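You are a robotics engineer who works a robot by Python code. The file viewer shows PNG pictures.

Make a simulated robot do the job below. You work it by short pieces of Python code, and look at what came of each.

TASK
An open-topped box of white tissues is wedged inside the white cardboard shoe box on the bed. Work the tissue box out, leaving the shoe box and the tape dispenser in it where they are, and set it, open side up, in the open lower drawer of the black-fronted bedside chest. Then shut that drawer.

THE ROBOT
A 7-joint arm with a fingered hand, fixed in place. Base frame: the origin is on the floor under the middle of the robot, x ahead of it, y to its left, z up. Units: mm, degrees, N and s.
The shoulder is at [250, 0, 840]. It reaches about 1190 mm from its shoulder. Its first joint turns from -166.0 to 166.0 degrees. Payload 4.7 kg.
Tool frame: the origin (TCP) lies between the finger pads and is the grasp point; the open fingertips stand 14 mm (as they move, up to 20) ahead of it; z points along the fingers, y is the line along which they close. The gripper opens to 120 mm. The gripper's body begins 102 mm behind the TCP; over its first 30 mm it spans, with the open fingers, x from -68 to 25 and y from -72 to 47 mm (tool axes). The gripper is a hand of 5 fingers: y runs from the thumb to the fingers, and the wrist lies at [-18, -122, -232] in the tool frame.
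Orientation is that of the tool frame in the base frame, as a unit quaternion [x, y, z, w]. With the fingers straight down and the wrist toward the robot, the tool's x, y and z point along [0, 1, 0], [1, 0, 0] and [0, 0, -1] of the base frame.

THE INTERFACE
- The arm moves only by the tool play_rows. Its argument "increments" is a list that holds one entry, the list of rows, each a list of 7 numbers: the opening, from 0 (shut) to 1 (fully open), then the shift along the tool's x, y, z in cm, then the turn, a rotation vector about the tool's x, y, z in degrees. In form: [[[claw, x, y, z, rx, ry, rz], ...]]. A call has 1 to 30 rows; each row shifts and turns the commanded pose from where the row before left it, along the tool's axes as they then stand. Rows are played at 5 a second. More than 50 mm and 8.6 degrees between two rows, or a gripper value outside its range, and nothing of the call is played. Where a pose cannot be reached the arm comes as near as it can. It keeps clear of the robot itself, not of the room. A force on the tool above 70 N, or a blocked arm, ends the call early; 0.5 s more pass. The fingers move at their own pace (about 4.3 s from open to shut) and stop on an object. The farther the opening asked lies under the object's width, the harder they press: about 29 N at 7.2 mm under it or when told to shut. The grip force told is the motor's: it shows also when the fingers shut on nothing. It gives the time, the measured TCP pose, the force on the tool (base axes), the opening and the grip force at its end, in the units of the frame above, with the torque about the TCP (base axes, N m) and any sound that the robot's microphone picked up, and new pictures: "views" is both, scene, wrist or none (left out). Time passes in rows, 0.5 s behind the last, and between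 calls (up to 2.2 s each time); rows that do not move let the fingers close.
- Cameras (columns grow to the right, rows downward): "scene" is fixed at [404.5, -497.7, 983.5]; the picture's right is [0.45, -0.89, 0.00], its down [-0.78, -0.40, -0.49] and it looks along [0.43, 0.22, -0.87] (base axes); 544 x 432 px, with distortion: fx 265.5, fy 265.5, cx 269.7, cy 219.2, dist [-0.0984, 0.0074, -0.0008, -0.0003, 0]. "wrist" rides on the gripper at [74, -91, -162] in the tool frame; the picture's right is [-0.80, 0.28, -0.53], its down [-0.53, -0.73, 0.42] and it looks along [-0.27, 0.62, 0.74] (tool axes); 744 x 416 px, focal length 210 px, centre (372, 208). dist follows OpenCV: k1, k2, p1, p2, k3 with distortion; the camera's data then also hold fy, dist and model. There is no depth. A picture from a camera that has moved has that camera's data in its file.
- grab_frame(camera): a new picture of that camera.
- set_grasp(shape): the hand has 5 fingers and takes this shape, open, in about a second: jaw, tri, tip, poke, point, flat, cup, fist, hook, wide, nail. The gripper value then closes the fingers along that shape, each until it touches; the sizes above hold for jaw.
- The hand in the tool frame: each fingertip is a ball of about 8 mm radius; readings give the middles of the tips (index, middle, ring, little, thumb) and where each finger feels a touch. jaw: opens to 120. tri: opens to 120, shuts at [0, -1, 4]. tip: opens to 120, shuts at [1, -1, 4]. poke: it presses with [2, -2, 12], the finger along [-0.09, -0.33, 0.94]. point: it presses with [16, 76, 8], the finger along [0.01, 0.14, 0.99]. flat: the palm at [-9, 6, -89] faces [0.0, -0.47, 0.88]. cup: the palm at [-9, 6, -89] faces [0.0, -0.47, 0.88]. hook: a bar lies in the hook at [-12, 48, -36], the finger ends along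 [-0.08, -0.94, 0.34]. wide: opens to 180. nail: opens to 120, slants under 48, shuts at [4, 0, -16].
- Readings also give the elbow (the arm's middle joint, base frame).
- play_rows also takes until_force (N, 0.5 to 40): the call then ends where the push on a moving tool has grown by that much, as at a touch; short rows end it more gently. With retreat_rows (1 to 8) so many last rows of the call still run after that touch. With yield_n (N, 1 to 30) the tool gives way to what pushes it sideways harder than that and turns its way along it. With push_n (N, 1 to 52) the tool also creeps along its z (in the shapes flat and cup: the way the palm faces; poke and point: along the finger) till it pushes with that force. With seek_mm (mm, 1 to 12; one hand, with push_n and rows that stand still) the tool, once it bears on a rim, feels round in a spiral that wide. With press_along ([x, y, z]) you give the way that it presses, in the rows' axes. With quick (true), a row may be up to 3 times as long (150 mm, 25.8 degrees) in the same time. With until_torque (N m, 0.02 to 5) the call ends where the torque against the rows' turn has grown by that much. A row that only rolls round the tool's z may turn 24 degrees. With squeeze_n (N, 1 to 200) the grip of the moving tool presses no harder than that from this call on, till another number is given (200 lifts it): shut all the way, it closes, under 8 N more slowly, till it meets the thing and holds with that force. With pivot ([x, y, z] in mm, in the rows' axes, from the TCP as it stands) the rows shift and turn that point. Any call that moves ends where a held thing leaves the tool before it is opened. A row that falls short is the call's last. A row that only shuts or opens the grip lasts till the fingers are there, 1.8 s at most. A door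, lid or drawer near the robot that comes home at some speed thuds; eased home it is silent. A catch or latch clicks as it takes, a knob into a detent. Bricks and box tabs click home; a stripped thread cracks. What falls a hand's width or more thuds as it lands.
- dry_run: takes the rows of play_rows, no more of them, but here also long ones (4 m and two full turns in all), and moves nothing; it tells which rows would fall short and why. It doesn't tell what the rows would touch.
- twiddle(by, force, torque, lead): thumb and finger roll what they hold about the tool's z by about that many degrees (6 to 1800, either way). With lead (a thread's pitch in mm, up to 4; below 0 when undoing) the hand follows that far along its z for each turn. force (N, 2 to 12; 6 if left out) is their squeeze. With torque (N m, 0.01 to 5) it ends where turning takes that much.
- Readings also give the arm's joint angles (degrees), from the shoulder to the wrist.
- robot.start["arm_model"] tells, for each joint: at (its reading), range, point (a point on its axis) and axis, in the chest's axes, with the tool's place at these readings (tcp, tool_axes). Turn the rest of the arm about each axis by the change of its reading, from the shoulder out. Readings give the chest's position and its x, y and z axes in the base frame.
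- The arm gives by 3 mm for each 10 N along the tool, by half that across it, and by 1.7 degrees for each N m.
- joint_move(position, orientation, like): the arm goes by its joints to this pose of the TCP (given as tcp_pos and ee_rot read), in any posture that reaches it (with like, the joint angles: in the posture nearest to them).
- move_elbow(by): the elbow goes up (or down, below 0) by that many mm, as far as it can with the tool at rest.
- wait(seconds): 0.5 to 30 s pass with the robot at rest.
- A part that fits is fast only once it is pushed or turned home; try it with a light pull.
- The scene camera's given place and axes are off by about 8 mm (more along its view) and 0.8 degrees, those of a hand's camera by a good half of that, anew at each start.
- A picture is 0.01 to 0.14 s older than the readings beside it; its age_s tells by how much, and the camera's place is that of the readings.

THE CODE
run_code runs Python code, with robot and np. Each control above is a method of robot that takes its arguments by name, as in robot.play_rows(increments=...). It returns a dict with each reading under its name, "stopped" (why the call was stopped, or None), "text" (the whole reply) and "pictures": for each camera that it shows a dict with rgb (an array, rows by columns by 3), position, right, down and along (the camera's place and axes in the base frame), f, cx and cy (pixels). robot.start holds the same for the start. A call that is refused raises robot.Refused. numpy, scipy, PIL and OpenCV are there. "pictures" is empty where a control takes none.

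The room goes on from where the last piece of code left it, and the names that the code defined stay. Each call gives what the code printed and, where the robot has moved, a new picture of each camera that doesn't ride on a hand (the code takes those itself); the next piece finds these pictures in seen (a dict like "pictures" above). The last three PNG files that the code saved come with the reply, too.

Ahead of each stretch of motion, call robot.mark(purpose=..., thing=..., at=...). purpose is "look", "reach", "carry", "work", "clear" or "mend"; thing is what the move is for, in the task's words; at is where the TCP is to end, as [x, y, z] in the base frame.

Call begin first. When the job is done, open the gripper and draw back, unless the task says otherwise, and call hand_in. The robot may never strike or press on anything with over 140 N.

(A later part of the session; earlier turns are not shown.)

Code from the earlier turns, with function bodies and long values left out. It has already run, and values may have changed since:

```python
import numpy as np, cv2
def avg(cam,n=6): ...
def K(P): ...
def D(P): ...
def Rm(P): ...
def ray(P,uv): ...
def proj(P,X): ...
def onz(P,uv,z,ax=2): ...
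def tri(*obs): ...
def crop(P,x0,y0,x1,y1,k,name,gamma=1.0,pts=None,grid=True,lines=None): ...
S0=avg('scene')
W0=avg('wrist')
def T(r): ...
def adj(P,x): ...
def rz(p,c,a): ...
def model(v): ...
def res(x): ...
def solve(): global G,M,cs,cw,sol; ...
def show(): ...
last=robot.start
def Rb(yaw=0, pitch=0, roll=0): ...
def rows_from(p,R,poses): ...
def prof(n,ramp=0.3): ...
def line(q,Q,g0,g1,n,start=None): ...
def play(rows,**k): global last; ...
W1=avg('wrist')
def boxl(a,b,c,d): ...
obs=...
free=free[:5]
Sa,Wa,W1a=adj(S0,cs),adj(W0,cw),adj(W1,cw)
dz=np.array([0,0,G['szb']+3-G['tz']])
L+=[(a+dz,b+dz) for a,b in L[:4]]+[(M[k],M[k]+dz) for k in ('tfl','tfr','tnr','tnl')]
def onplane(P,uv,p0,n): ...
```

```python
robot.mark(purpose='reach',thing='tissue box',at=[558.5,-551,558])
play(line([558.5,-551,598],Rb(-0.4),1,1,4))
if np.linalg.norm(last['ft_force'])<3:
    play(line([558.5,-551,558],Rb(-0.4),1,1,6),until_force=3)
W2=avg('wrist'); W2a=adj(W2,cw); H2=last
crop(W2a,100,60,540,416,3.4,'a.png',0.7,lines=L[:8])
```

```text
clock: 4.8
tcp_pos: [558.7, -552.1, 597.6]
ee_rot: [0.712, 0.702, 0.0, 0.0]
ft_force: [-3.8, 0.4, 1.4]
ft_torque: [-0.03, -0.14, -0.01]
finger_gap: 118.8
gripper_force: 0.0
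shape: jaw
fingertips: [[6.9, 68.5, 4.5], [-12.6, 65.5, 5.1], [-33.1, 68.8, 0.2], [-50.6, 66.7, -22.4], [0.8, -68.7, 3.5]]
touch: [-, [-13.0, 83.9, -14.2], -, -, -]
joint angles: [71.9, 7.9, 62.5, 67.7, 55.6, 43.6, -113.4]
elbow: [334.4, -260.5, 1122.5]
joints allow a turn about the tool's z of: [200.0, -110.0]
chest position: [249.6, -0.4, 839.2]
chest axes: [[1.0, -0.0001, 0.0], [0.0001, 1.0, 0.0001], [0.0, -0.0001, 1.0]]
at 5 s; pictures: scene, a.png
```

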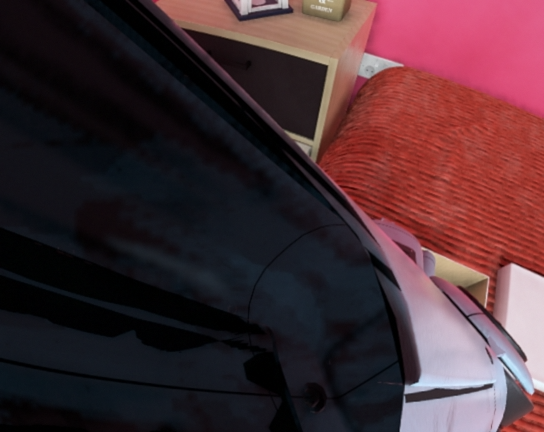

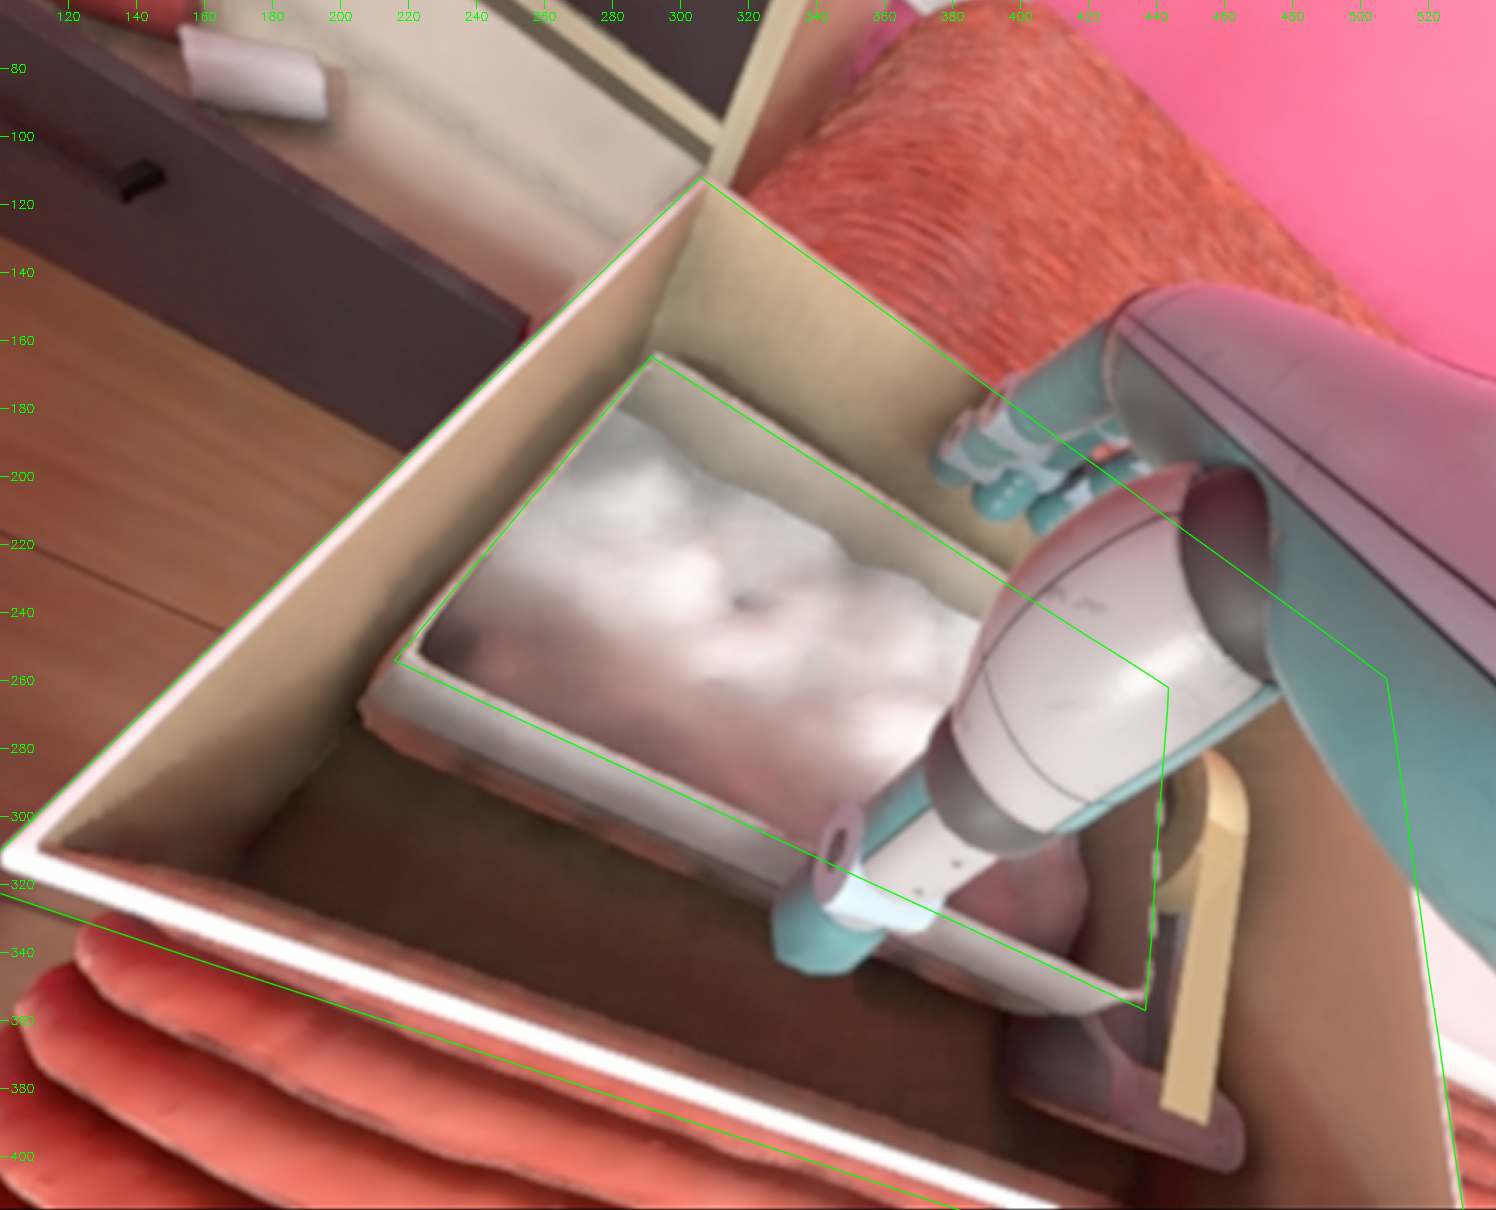

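```python
crop(W2a,270,95,350,185,12,'a.png',0.7,pts=[M['sfl'],M['tfl']])
crop(W2a,85,235,245,330,8,'b.png',0.7,pts=[M['snl'],M['tnl']])
for k,uv in [('sfl',(307,110.3)),('snl',(98,313)),('tfl',(292.5,163)),('tnl',(218,251.5)),('tnr',(437.5,353.5))]:
    print(k,onz(W2a,uv,M[k][2]),M[k])
print(proj(W2a,[M['ftr'],M['ubr'],M['hr']]))
p,R=T(robot.start)
for n,uv,tx in [('th IP',(345.5,309.5),10),('idx DIP',(384,186),15),('idx PIP',(394,176),16)]:
    print(n,(onz(Wa,uv,p[1]+tx,1)-p)@R)
print('th IP scene',(onz(Sa,(91.3,143.3),p[1]-9,1)-p)@R)
crop(W2a,120,80,330,180,7,'c.png',0.6,pts=[M['ftr'],M['ubr'],M['hr']])
```

```text
sfl [ 651.53 -433.81  612.24] [ 648.04 -434.41  612.24]
snl [ 459.86 -433.95  612.24] [ 457.11 -433.73  612.24]
tfl [ 614.5  -448.38  575.76] [ 611.89 -448.85  575.76]
tnl [ 509.27 -448.23  575.76] [ 507.08 -448.37  575.76]
tnr [ 509.43 -665.97  575.76] [ 506.1  -665.65  575.76]
[[251.79 157.03]
 [312.59  95.49]
 [143.96 111.06]]
th IP [ 10.   -56.94 -11.65]
idx DIP [ 15.    68.76 -11.43]
idx PIP [ 16.    68.41 -30.61]
th IP scene [ -9.   -57.67 -22.47]
at 5 s; pictures: a.png, b.png, c.png
```

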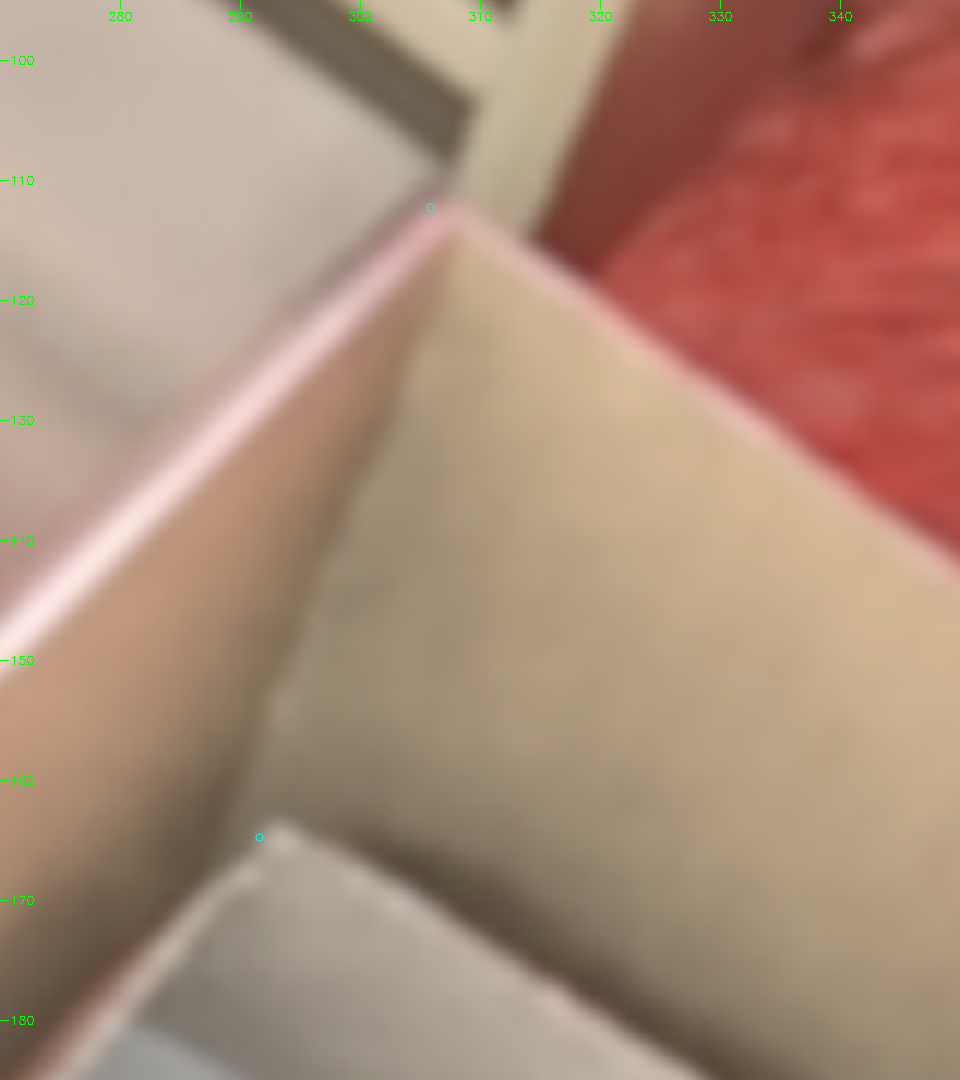

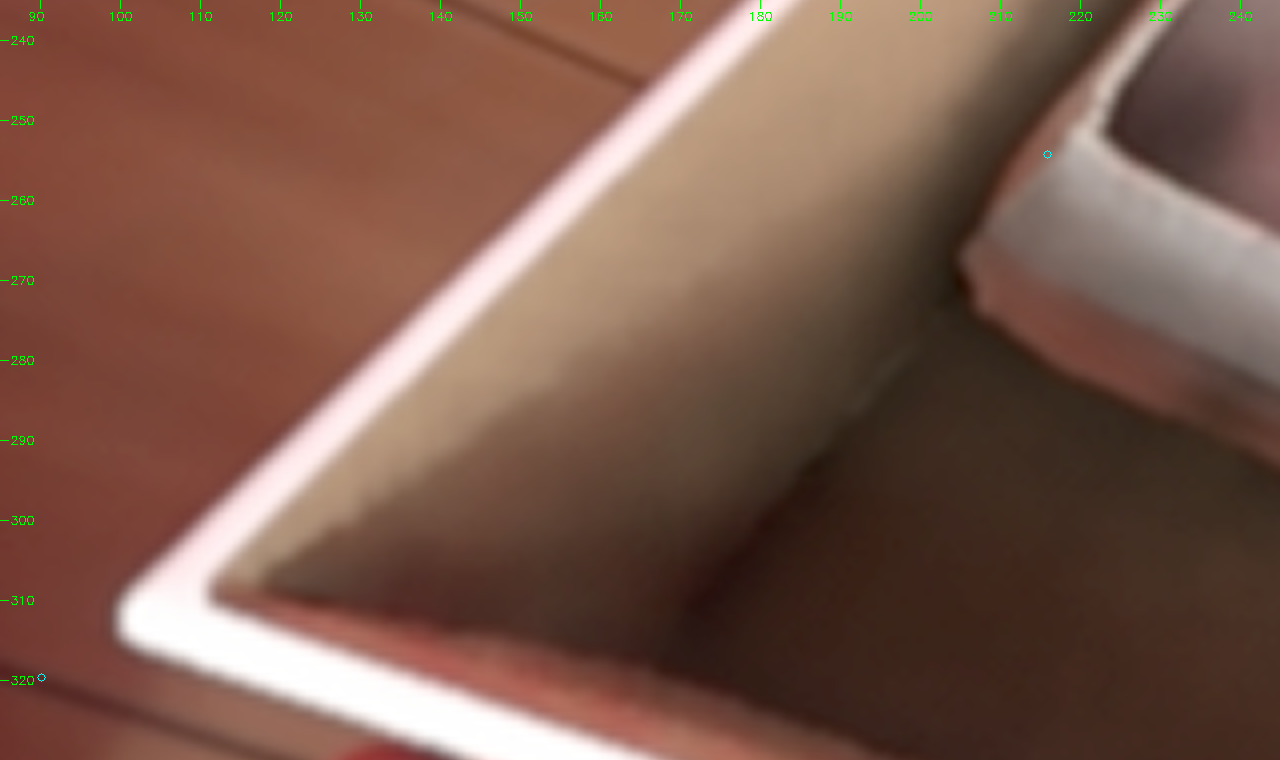

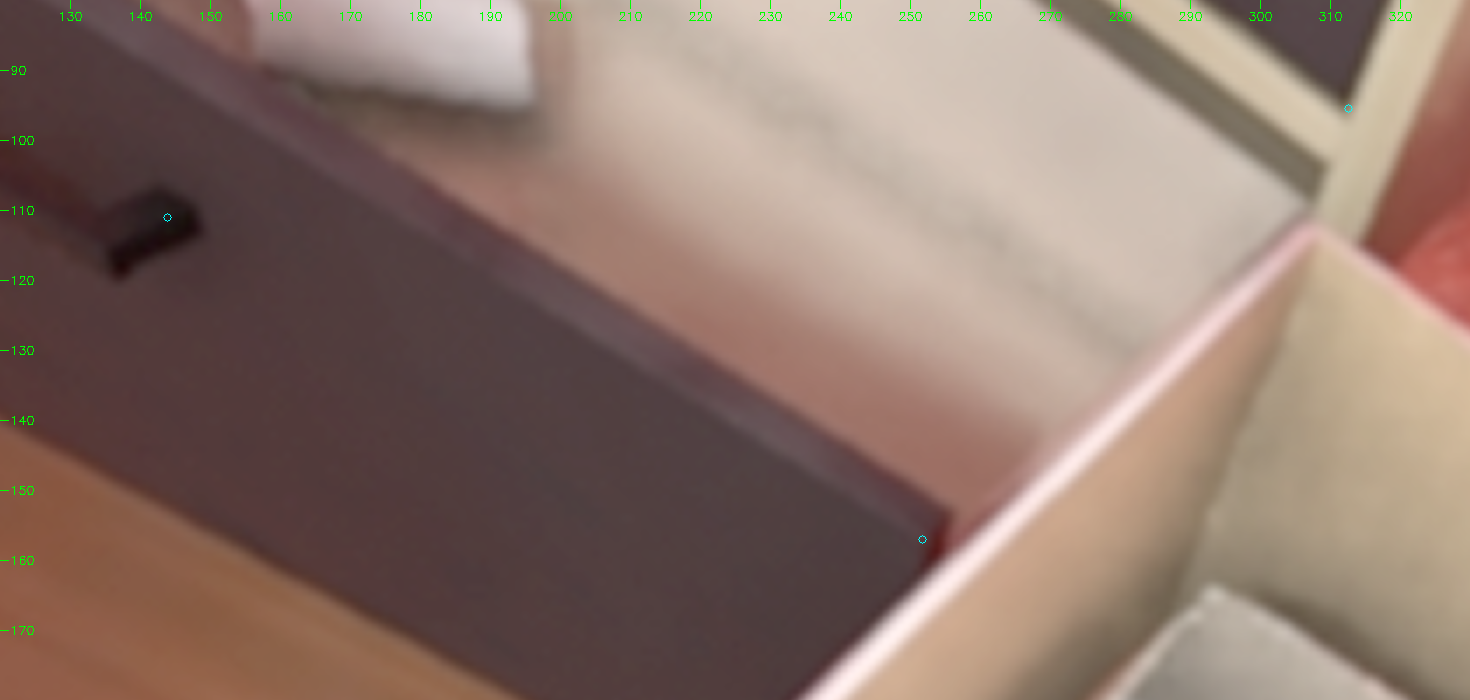

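```python
robot.mark(purpose='reach',thing='tissue box',at=[556.5,-551.5,558])
p,R=T(last); Q=Rb(-0.4)
poses=[(1,np.array([x,-551.5,z]),Q) for x,z in [(556.8,595),(556.5,590),(556.5,585),(556.5,580),(556.5,575),(556.5,570),(556.5,565),(556.5,561),(556.5,558)]]
play(rows_from(p,R,poses),until_force=4)
W3=avg('wrist'); W3a=adj(W3,cw); H3=last
sh=np.array([3,0,0]); L3=[(a+sh,b+sh) for a,b in L]
crop(W3a,60,40,560,416,3,'a.png',0.7,lines=L3[:8])
```

```text
clock: 7.3
tcp_pos: [557.5, -551.3, 564.7]
ee_rot: [0.71, 0.704, 0.001, -0.001]
ft_force: [-2.6, 0.0, 0.4]
ft_torque: [0.01, 0.01, -0.06]
finger_gap: 116.7
gripper_force: 0.0
shape: jaw
fingertips: [[7.1, 68.9, 4.2], [-13.0, 69.2, 4.7], [-33.1, 68.8, 0.2], [-50.6, 66.7, -22.4], [-0.2, -70.7, 1.0]]
touch: [[7.3, 56.1, -11.2], [-13.0, 86.0, -14.6], -, -, [1.2, -56.7, -11.4]]
joint angles: [72.0, 10.2, 64.4, 65.9, 57.6, 42.6, -116.7]
elbow: [337.0, -272.7, 1105.5]
joints allow a turn about the tool's z of: [200.0, -110.0]
chest position: [249.7, -0.4, 839.2]
chest axes: [[1.0, 0.0, -0.0001], [0.0, 1.0, 0.0001], [0.0001, -0.0001, 1.0]]
stopped in row 9: the force on the tool changed by as much as was asked; the commanded pose now lies on the row's line, as far along as the tool got
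at 7 s; pictures: scene, a.png
```

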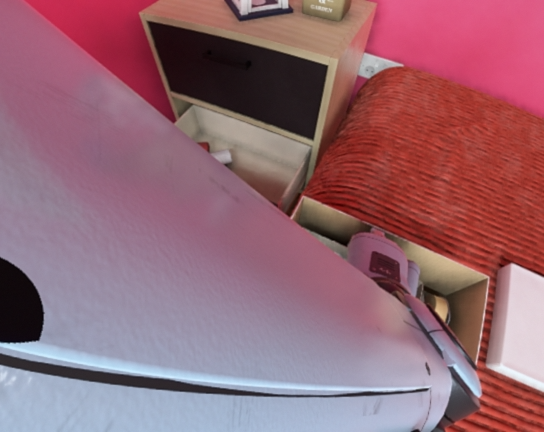

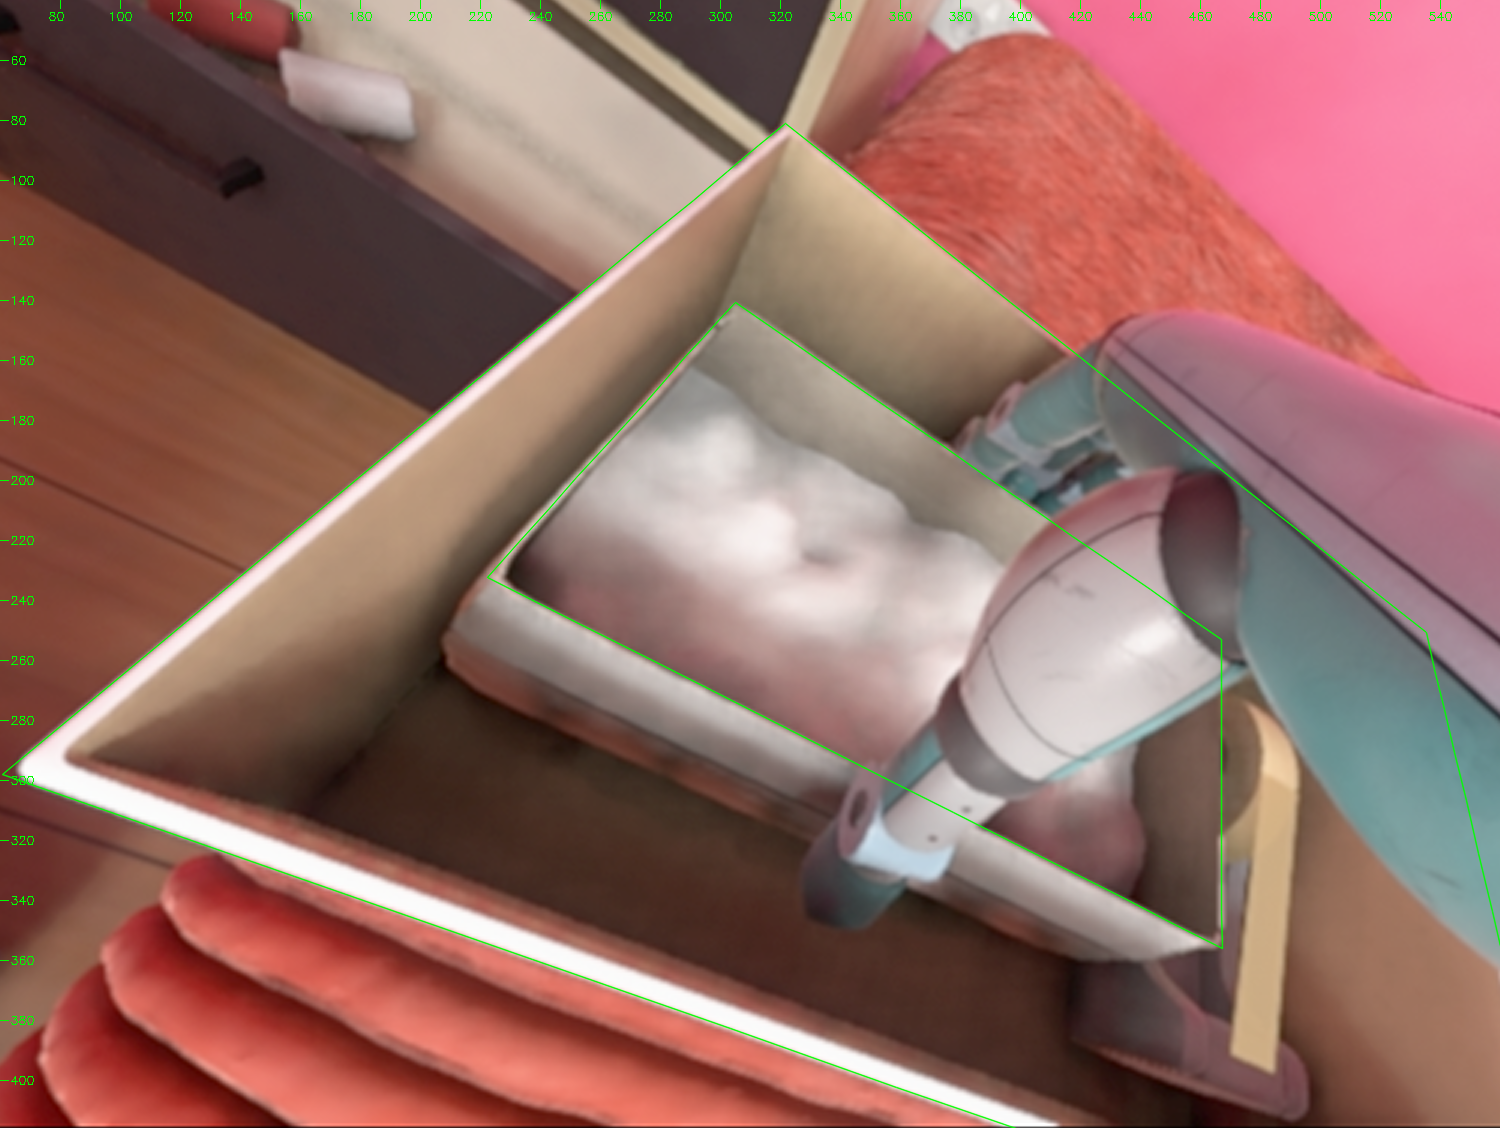

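```python
play([[0,0,0,0,0,0,0]]*3,squeeze_n=15)
W4=avg('wrist'); W4a=adj(W4,cw); H4=last
crop(W4a,160,100,520,400,4,'a.png',0.7,lines=L3[:4])
```

```text
clock: 8.8
tcp_pos: [557.5, -550.9, 566.4]
ee_rot: [0.709, 0.705, 0.001, 0.001]
ft_force: [-1.4, 0.5, 2.6]
mean force: [-0.43, 0.12, 1.17]
ft_torque: [-0.02, -0.07, 0.06]
finger_gap: 110.6
gripper_force: 15.3
shape: jaw
fingertips: [[7.0, 65.4, 4.7], [-13.0, 59.4, 4.8], [-33.0, 59.4, -0.1], [-49.7, 55.4, -17.2], [1.2, -66.7, 2.7]]
touch: [[7.6, 54.2, -9.9], [-13.8, 54.3, 5.1], [-33.2, 53.9, 0.0], -, [0.9, -58.2, -10.9]]
joint angles: [72.1, 10.1, 64.4, 65.9, 57.7, 42.7, -116.8]
elbow: [337.0, -272.7, 1105.5]
joints allow a turn about the tool's z of: [200.0, -110.0]
chest position: [249.6, -0.4, 839.2]
chest axes: [[1.0, -0.0002, 0.0], [0.0002, 1.0, 0.0001], [0.0, -0.0001, 1.0]]
at 9 s; pictures: scene, a.png
```

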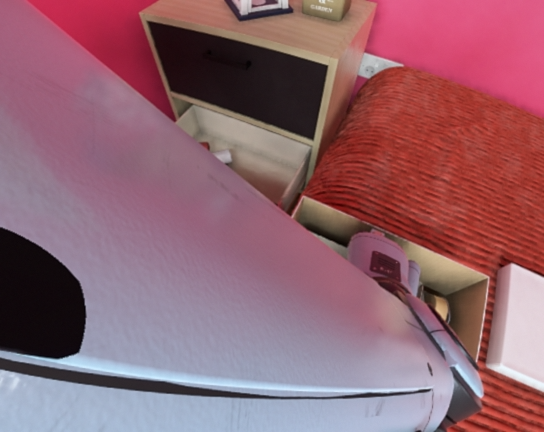

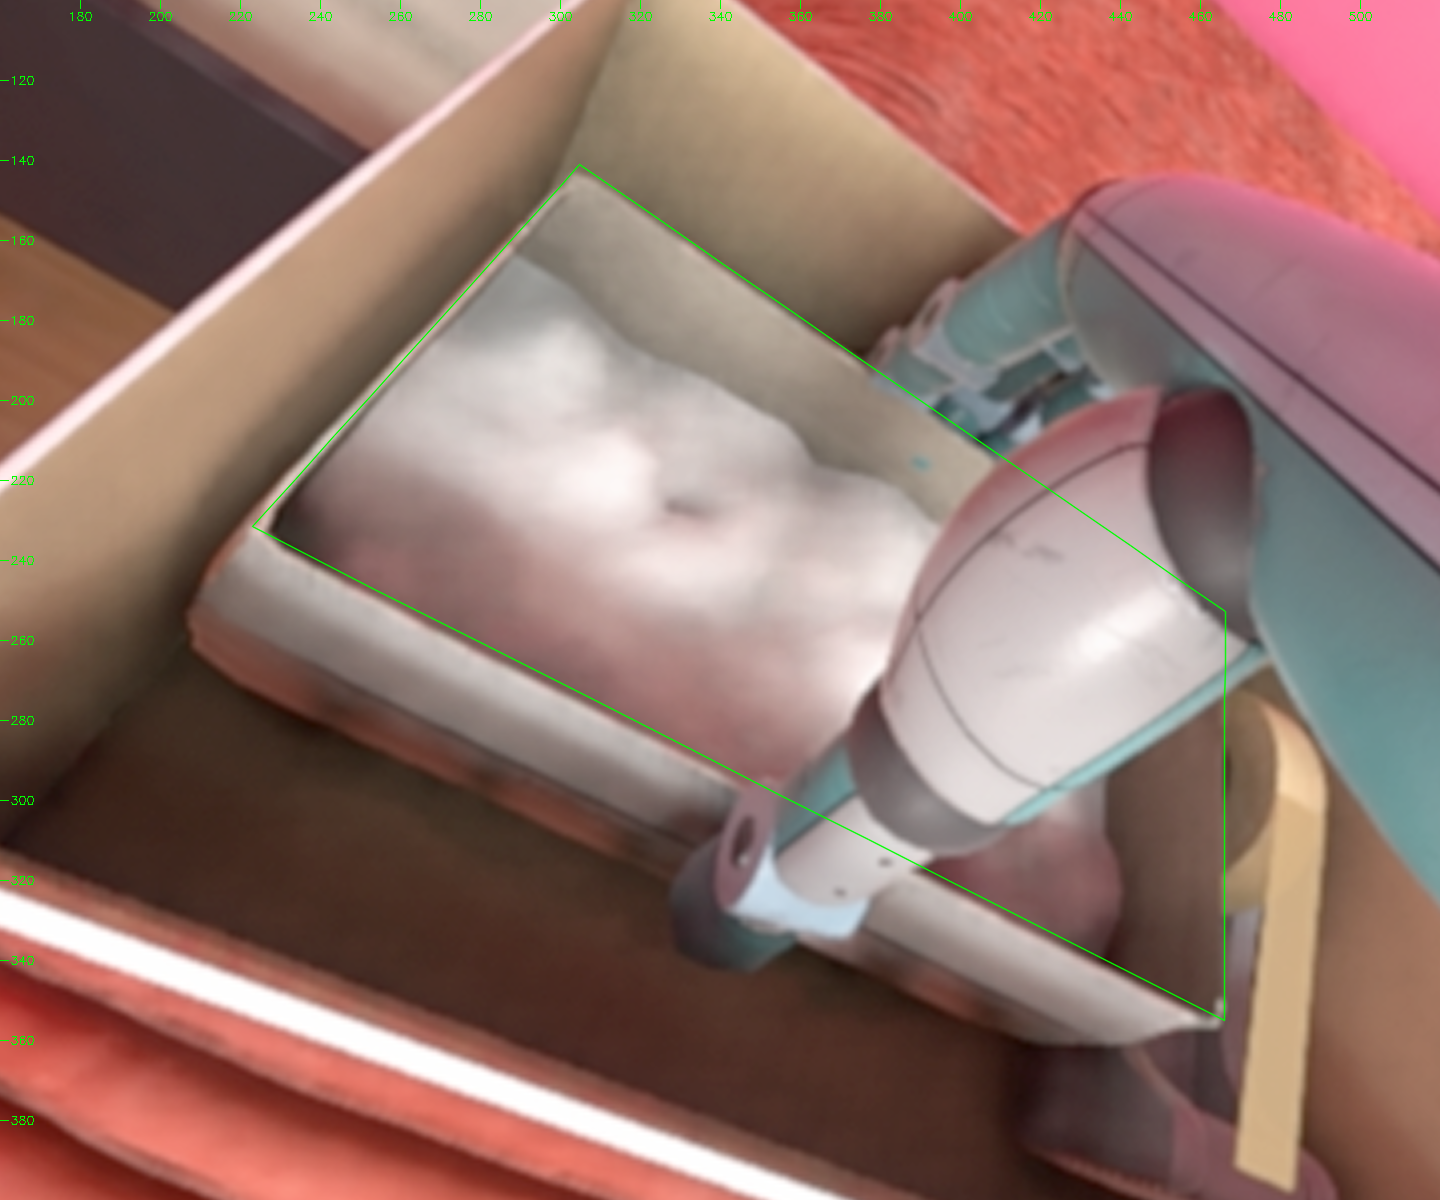

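```python
robot.mark(purpose='work',thing='tissue box',at=[557,-551,705])
p4,R4=T(H4)
rim=np.array([M[k]+[1.5,0,0] for k in ('tfl','tfr','tnr','tnl')]); rimT=(rim-p4)@R4
def held(r):
    p,R=T(r); q=p+rimT@R.T; return [(q[i],q[(i+1)%4]) for i in range(4)]
play(line(p4+[-0.5,0,32],R4,0,0,7))
W5=avg('wrist'); W5a=adj(W5,cw); H5=last
crop(W5a,60,40,560,416,3,'a.png',0.7,lines=L3[4:8]+held(last))
```

```text
clock: 10.6
tcp_pos: [557.7, -550.5, 596.9]
ee_rot: [0.709, 0.705, 0.0, 0.0]
ft_force: [0.7, -1.1, -0.9]
ft_torque: [0.04, -0.01, -0.02]
finger_gap: 109.9
gripper_force: 14.7
shape: jaw
fingertips: [[7.6, 65.2, 4.7], [-13.0, 61.2, 5.9], [-32.3, 61.2, 0.1], [-49.7, 55.4, -17.2], [0.0, -65.6, 2.6]]
touch: [[8.0, 55.5, -7.2], [-13.3, 53.7, 4.7], [-32.7, 54.4, -0.1], -, [0.6, -57.1, -10.5]]
joint angles: [72.0, 7.7, 62.9, 67.7, 55.5, 43.9, -114.0]
elbow: [334.5, -262.2, 1122.7]
joints allow a turn about the tool's z of: [200.0, -110.0]
chest position: [249.7, -0.4, 839.2]
chest axes: [[1.0, 0.0, -0.0001], [0.0, 1.0, 0.0002], [0.0001, -0.0002, 1.0]]
at 11 s; pictures: scene, a.png
```

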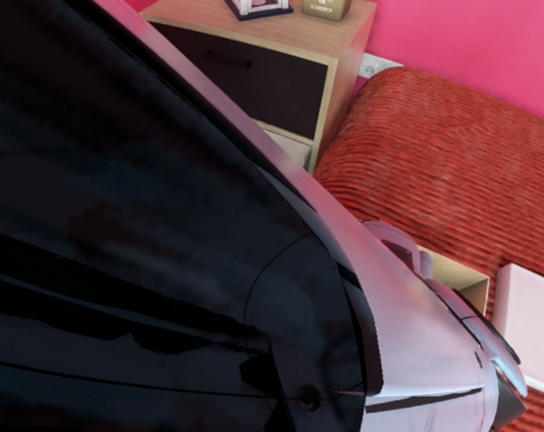

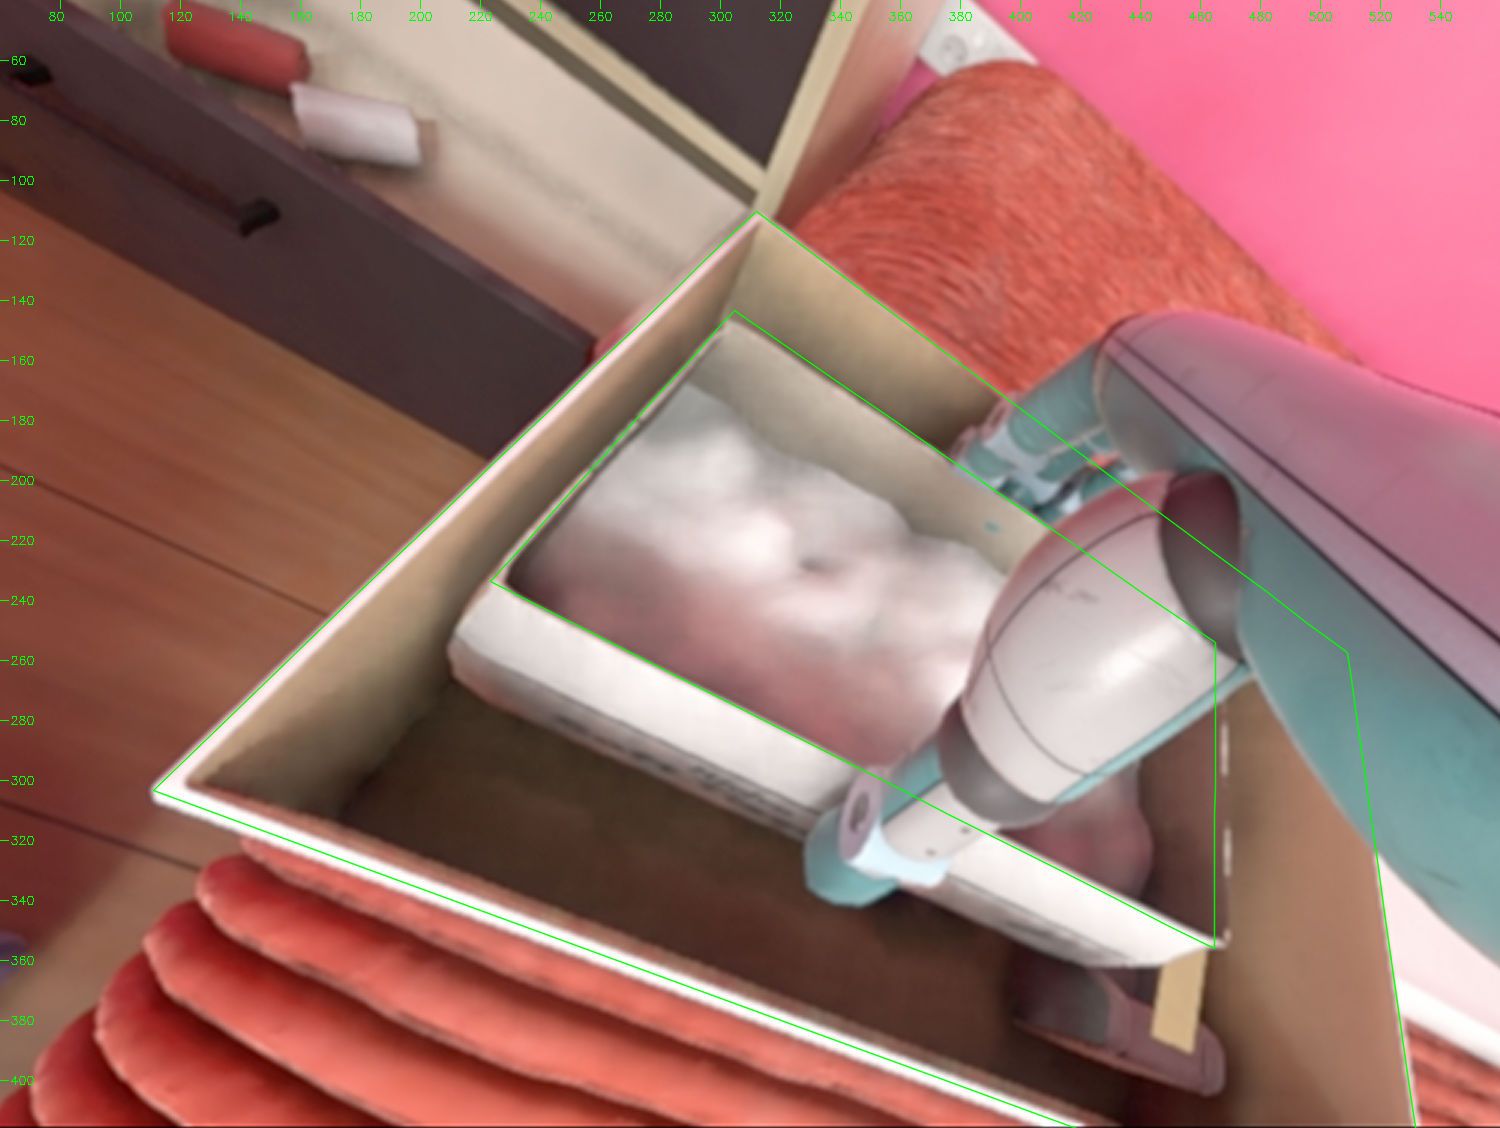

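```python
p,R=T(last); s=prof(10)
poses=[(0,np.array([557.5,p[1]-2.5*min(1,3*u),p[2]+(705-p[2])*u]),R) for u in s]
play(rows_from(p,R,poses))
W6=avg('wrist'); W6a=adj(W6,cw); H6=last
crop(W6a,60,40,560,416,3,'a.png',0.7,lines=L3[4:8]+held(last))
```

```text
clock: 13.1
tcp_pos: [557.6, -552.2, 705.0]
ee_rot: [0.709, 0.705, 0.0, 0.0]
ft_force: [-0.7, -0.4, -2.7]
ft_torque: [-0.01, 0.01, 0.02]
finger_gap: 114.0
gripper_force: 15.1
shape: jaw
fingertips: [[7.6, 65.2, 4.7], [-13.0, 61.2, 5.9], [-32.3, 61.2, 0.1], [-49.7, 55.4, -17.2], [0.7, -67.8, 3.5]]
touch: [[8.3, 54.1, -8.8], [-13.2, 53.8, 4.6], [-33.8, 53.8, -0.2], -, [0.7, -57.4, -10.1]]
joint angles: [72.0, 1.7, 56.4, 70.9, 48.6, 49.6, -103.9]
elbow: [321.5, -226.4, 1175.8]
joints allow a turn about the tool's z of: [60.0, -110.0]
chest position: [249.7, -0.4, 839.2]
chest axes: [[1.0, 0.0, -0.0001], [0.0, 1.0, 0.0001], [0.0001, -0.0001, 1.0]]
at 13 s; pictures: scene, a.png
```

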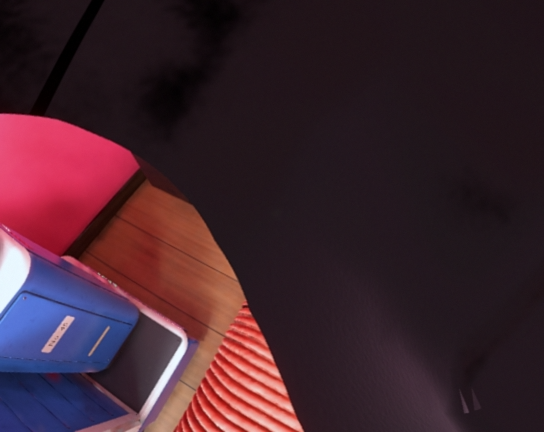

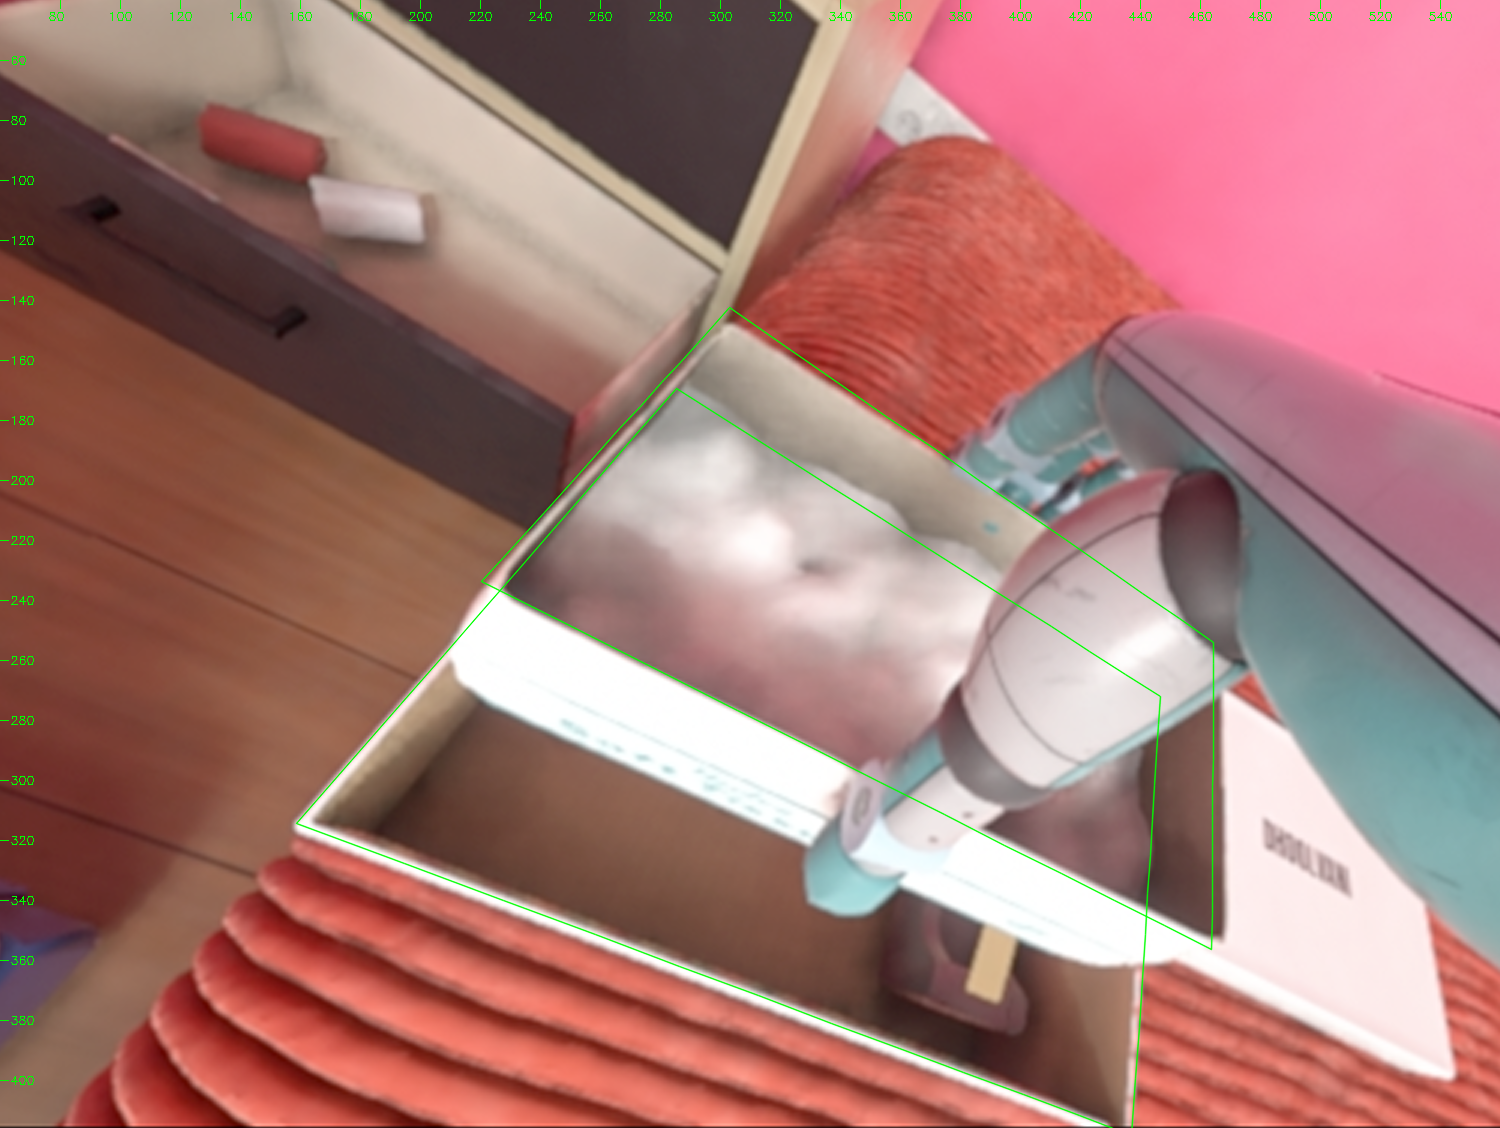

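```python
from scipy.interpolate import BSpline
def spline(ctrl,n,k=3,ramp=0.3):
    ctrl=np.array(ctrl,float); k=min(k,len(ctrl)-1); t=np.r_[[0]*k,np.linspace(0,1,len(ctrl)-k+1),[1]*k]
    P=BSpline(t,ctrl,k)(np.linspace(0,1,600)); a=np.r_[0,np.cumsum(np.linalg.norm(np.diff(P[:,:3],axis=0),axis=1))]
    return np.array([np.interp(prof(n,ramp)*a[-1],a,P[:,i]) for i in range(P.shape[1])]).T
p,R=T(last)
path=spline([p,[680,-400,712],[800,-240,712],[880,-172,620],[885,-172,500],[888,-172,400]],24)
print(path.round(0))
rows=rows_from(p,R,[(0,q,R) for q in path])
d=robot.dry_run(increments=[rows+[[0,0,2.5,18.5,0,0,0]]]); print(d['text'])
if 'every row is in reach' in d['text']:
    robot.mark(purpose='carry',thing='tissue box',at=[910,-172,220])
    play(rows)
    W7=avg('wrist'); W7a=adj(W7,cw); S7a=adj(avg('scene'),cs); H7=last
    crop(W7a,0,0,744,416,2,'a.png',0.7,lines=held(last))
    crop(S7a,100,0,400,260,5,'b.png',0.7,lines=held(last))
```

```text
[[ 560. -549.  705.]
 [ 568. -539.  706.]
 [ 581. -523.  706.]
 [ 597. -503.  707.]
 [ 617. -477.  708.]
 [ 640. -449.  709.]
 [ 664. -419.  709.]
 [ 688. -388.  709.]
 [ 712. -358.  709.]
 [ 736. -328.  707.]
 [ 760. -297.  703.]
 [ 784. -268.  696.]
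 [ 808. -240.  685.]
 [ 832. -215.  667.]
 [ 853. -196.  640.]
 [ 867. -184.  607.]
 [ 877. -177.  570.]
 [ 882. -174.  532.]
 [ 884. -173.  496.]
 [ 886. -172.  464.]
 [ 887. -172.  437.]
 [ 887. -172.  417.]
 [ 888. -172.  404.]
 [ 888. -172.  400.]]
every row is in reach
fingertips at the last pose, as now bent (base frame): [[976.0, -166.0, 209.0], [971.0, -186.0, 209.0], [971.0, -206.0, 214.0], [966.0, -223.0, 231.0], [843.0, -172.0, 211.0]]
clock: 18.3
tcp_pos: [887.0, -173.2, 399.0]
ee_rot: [0.708, 0.706, 0.0, -0.001]
ft_force: [0.2, -0.7, -1.5]
ft_torque: [0.06, 0.01, 0.01]
finger_gap: 110.5
gripper_force: 15.1
shape: jaw
fingertips: [[7.6, 65.2, 4.7], [-12.6, 60.6, 5.7], [-33.0, 61.1, 0.8], [-49.5, 57.2, -16.6], [-0.2, -65.6, 2.9]]
touch: [[8.3, 55.4, -7.6], [-12.8, 54.3, 4.9], [-32.9, 54.2, 0.5], -, [1.0, -56.9, -11.6]]
joint angles: [20.3, 14.0, 89.5, 45.0, 107.2, 12.5, -123.8]
elbow: [519.0, -100.7, 981.2]
joints allow a turn about the tool's z of: [10.0, -150.0]
chest position: [249.7, -0.4, 839.2]
chest axes: [[1.0, 0.0, -0.0002], [0.0, 1.0, 0.0], [0.0002, 0.0, 1.0]]
at 18 s; pictures: scene, a.png, b.png
```

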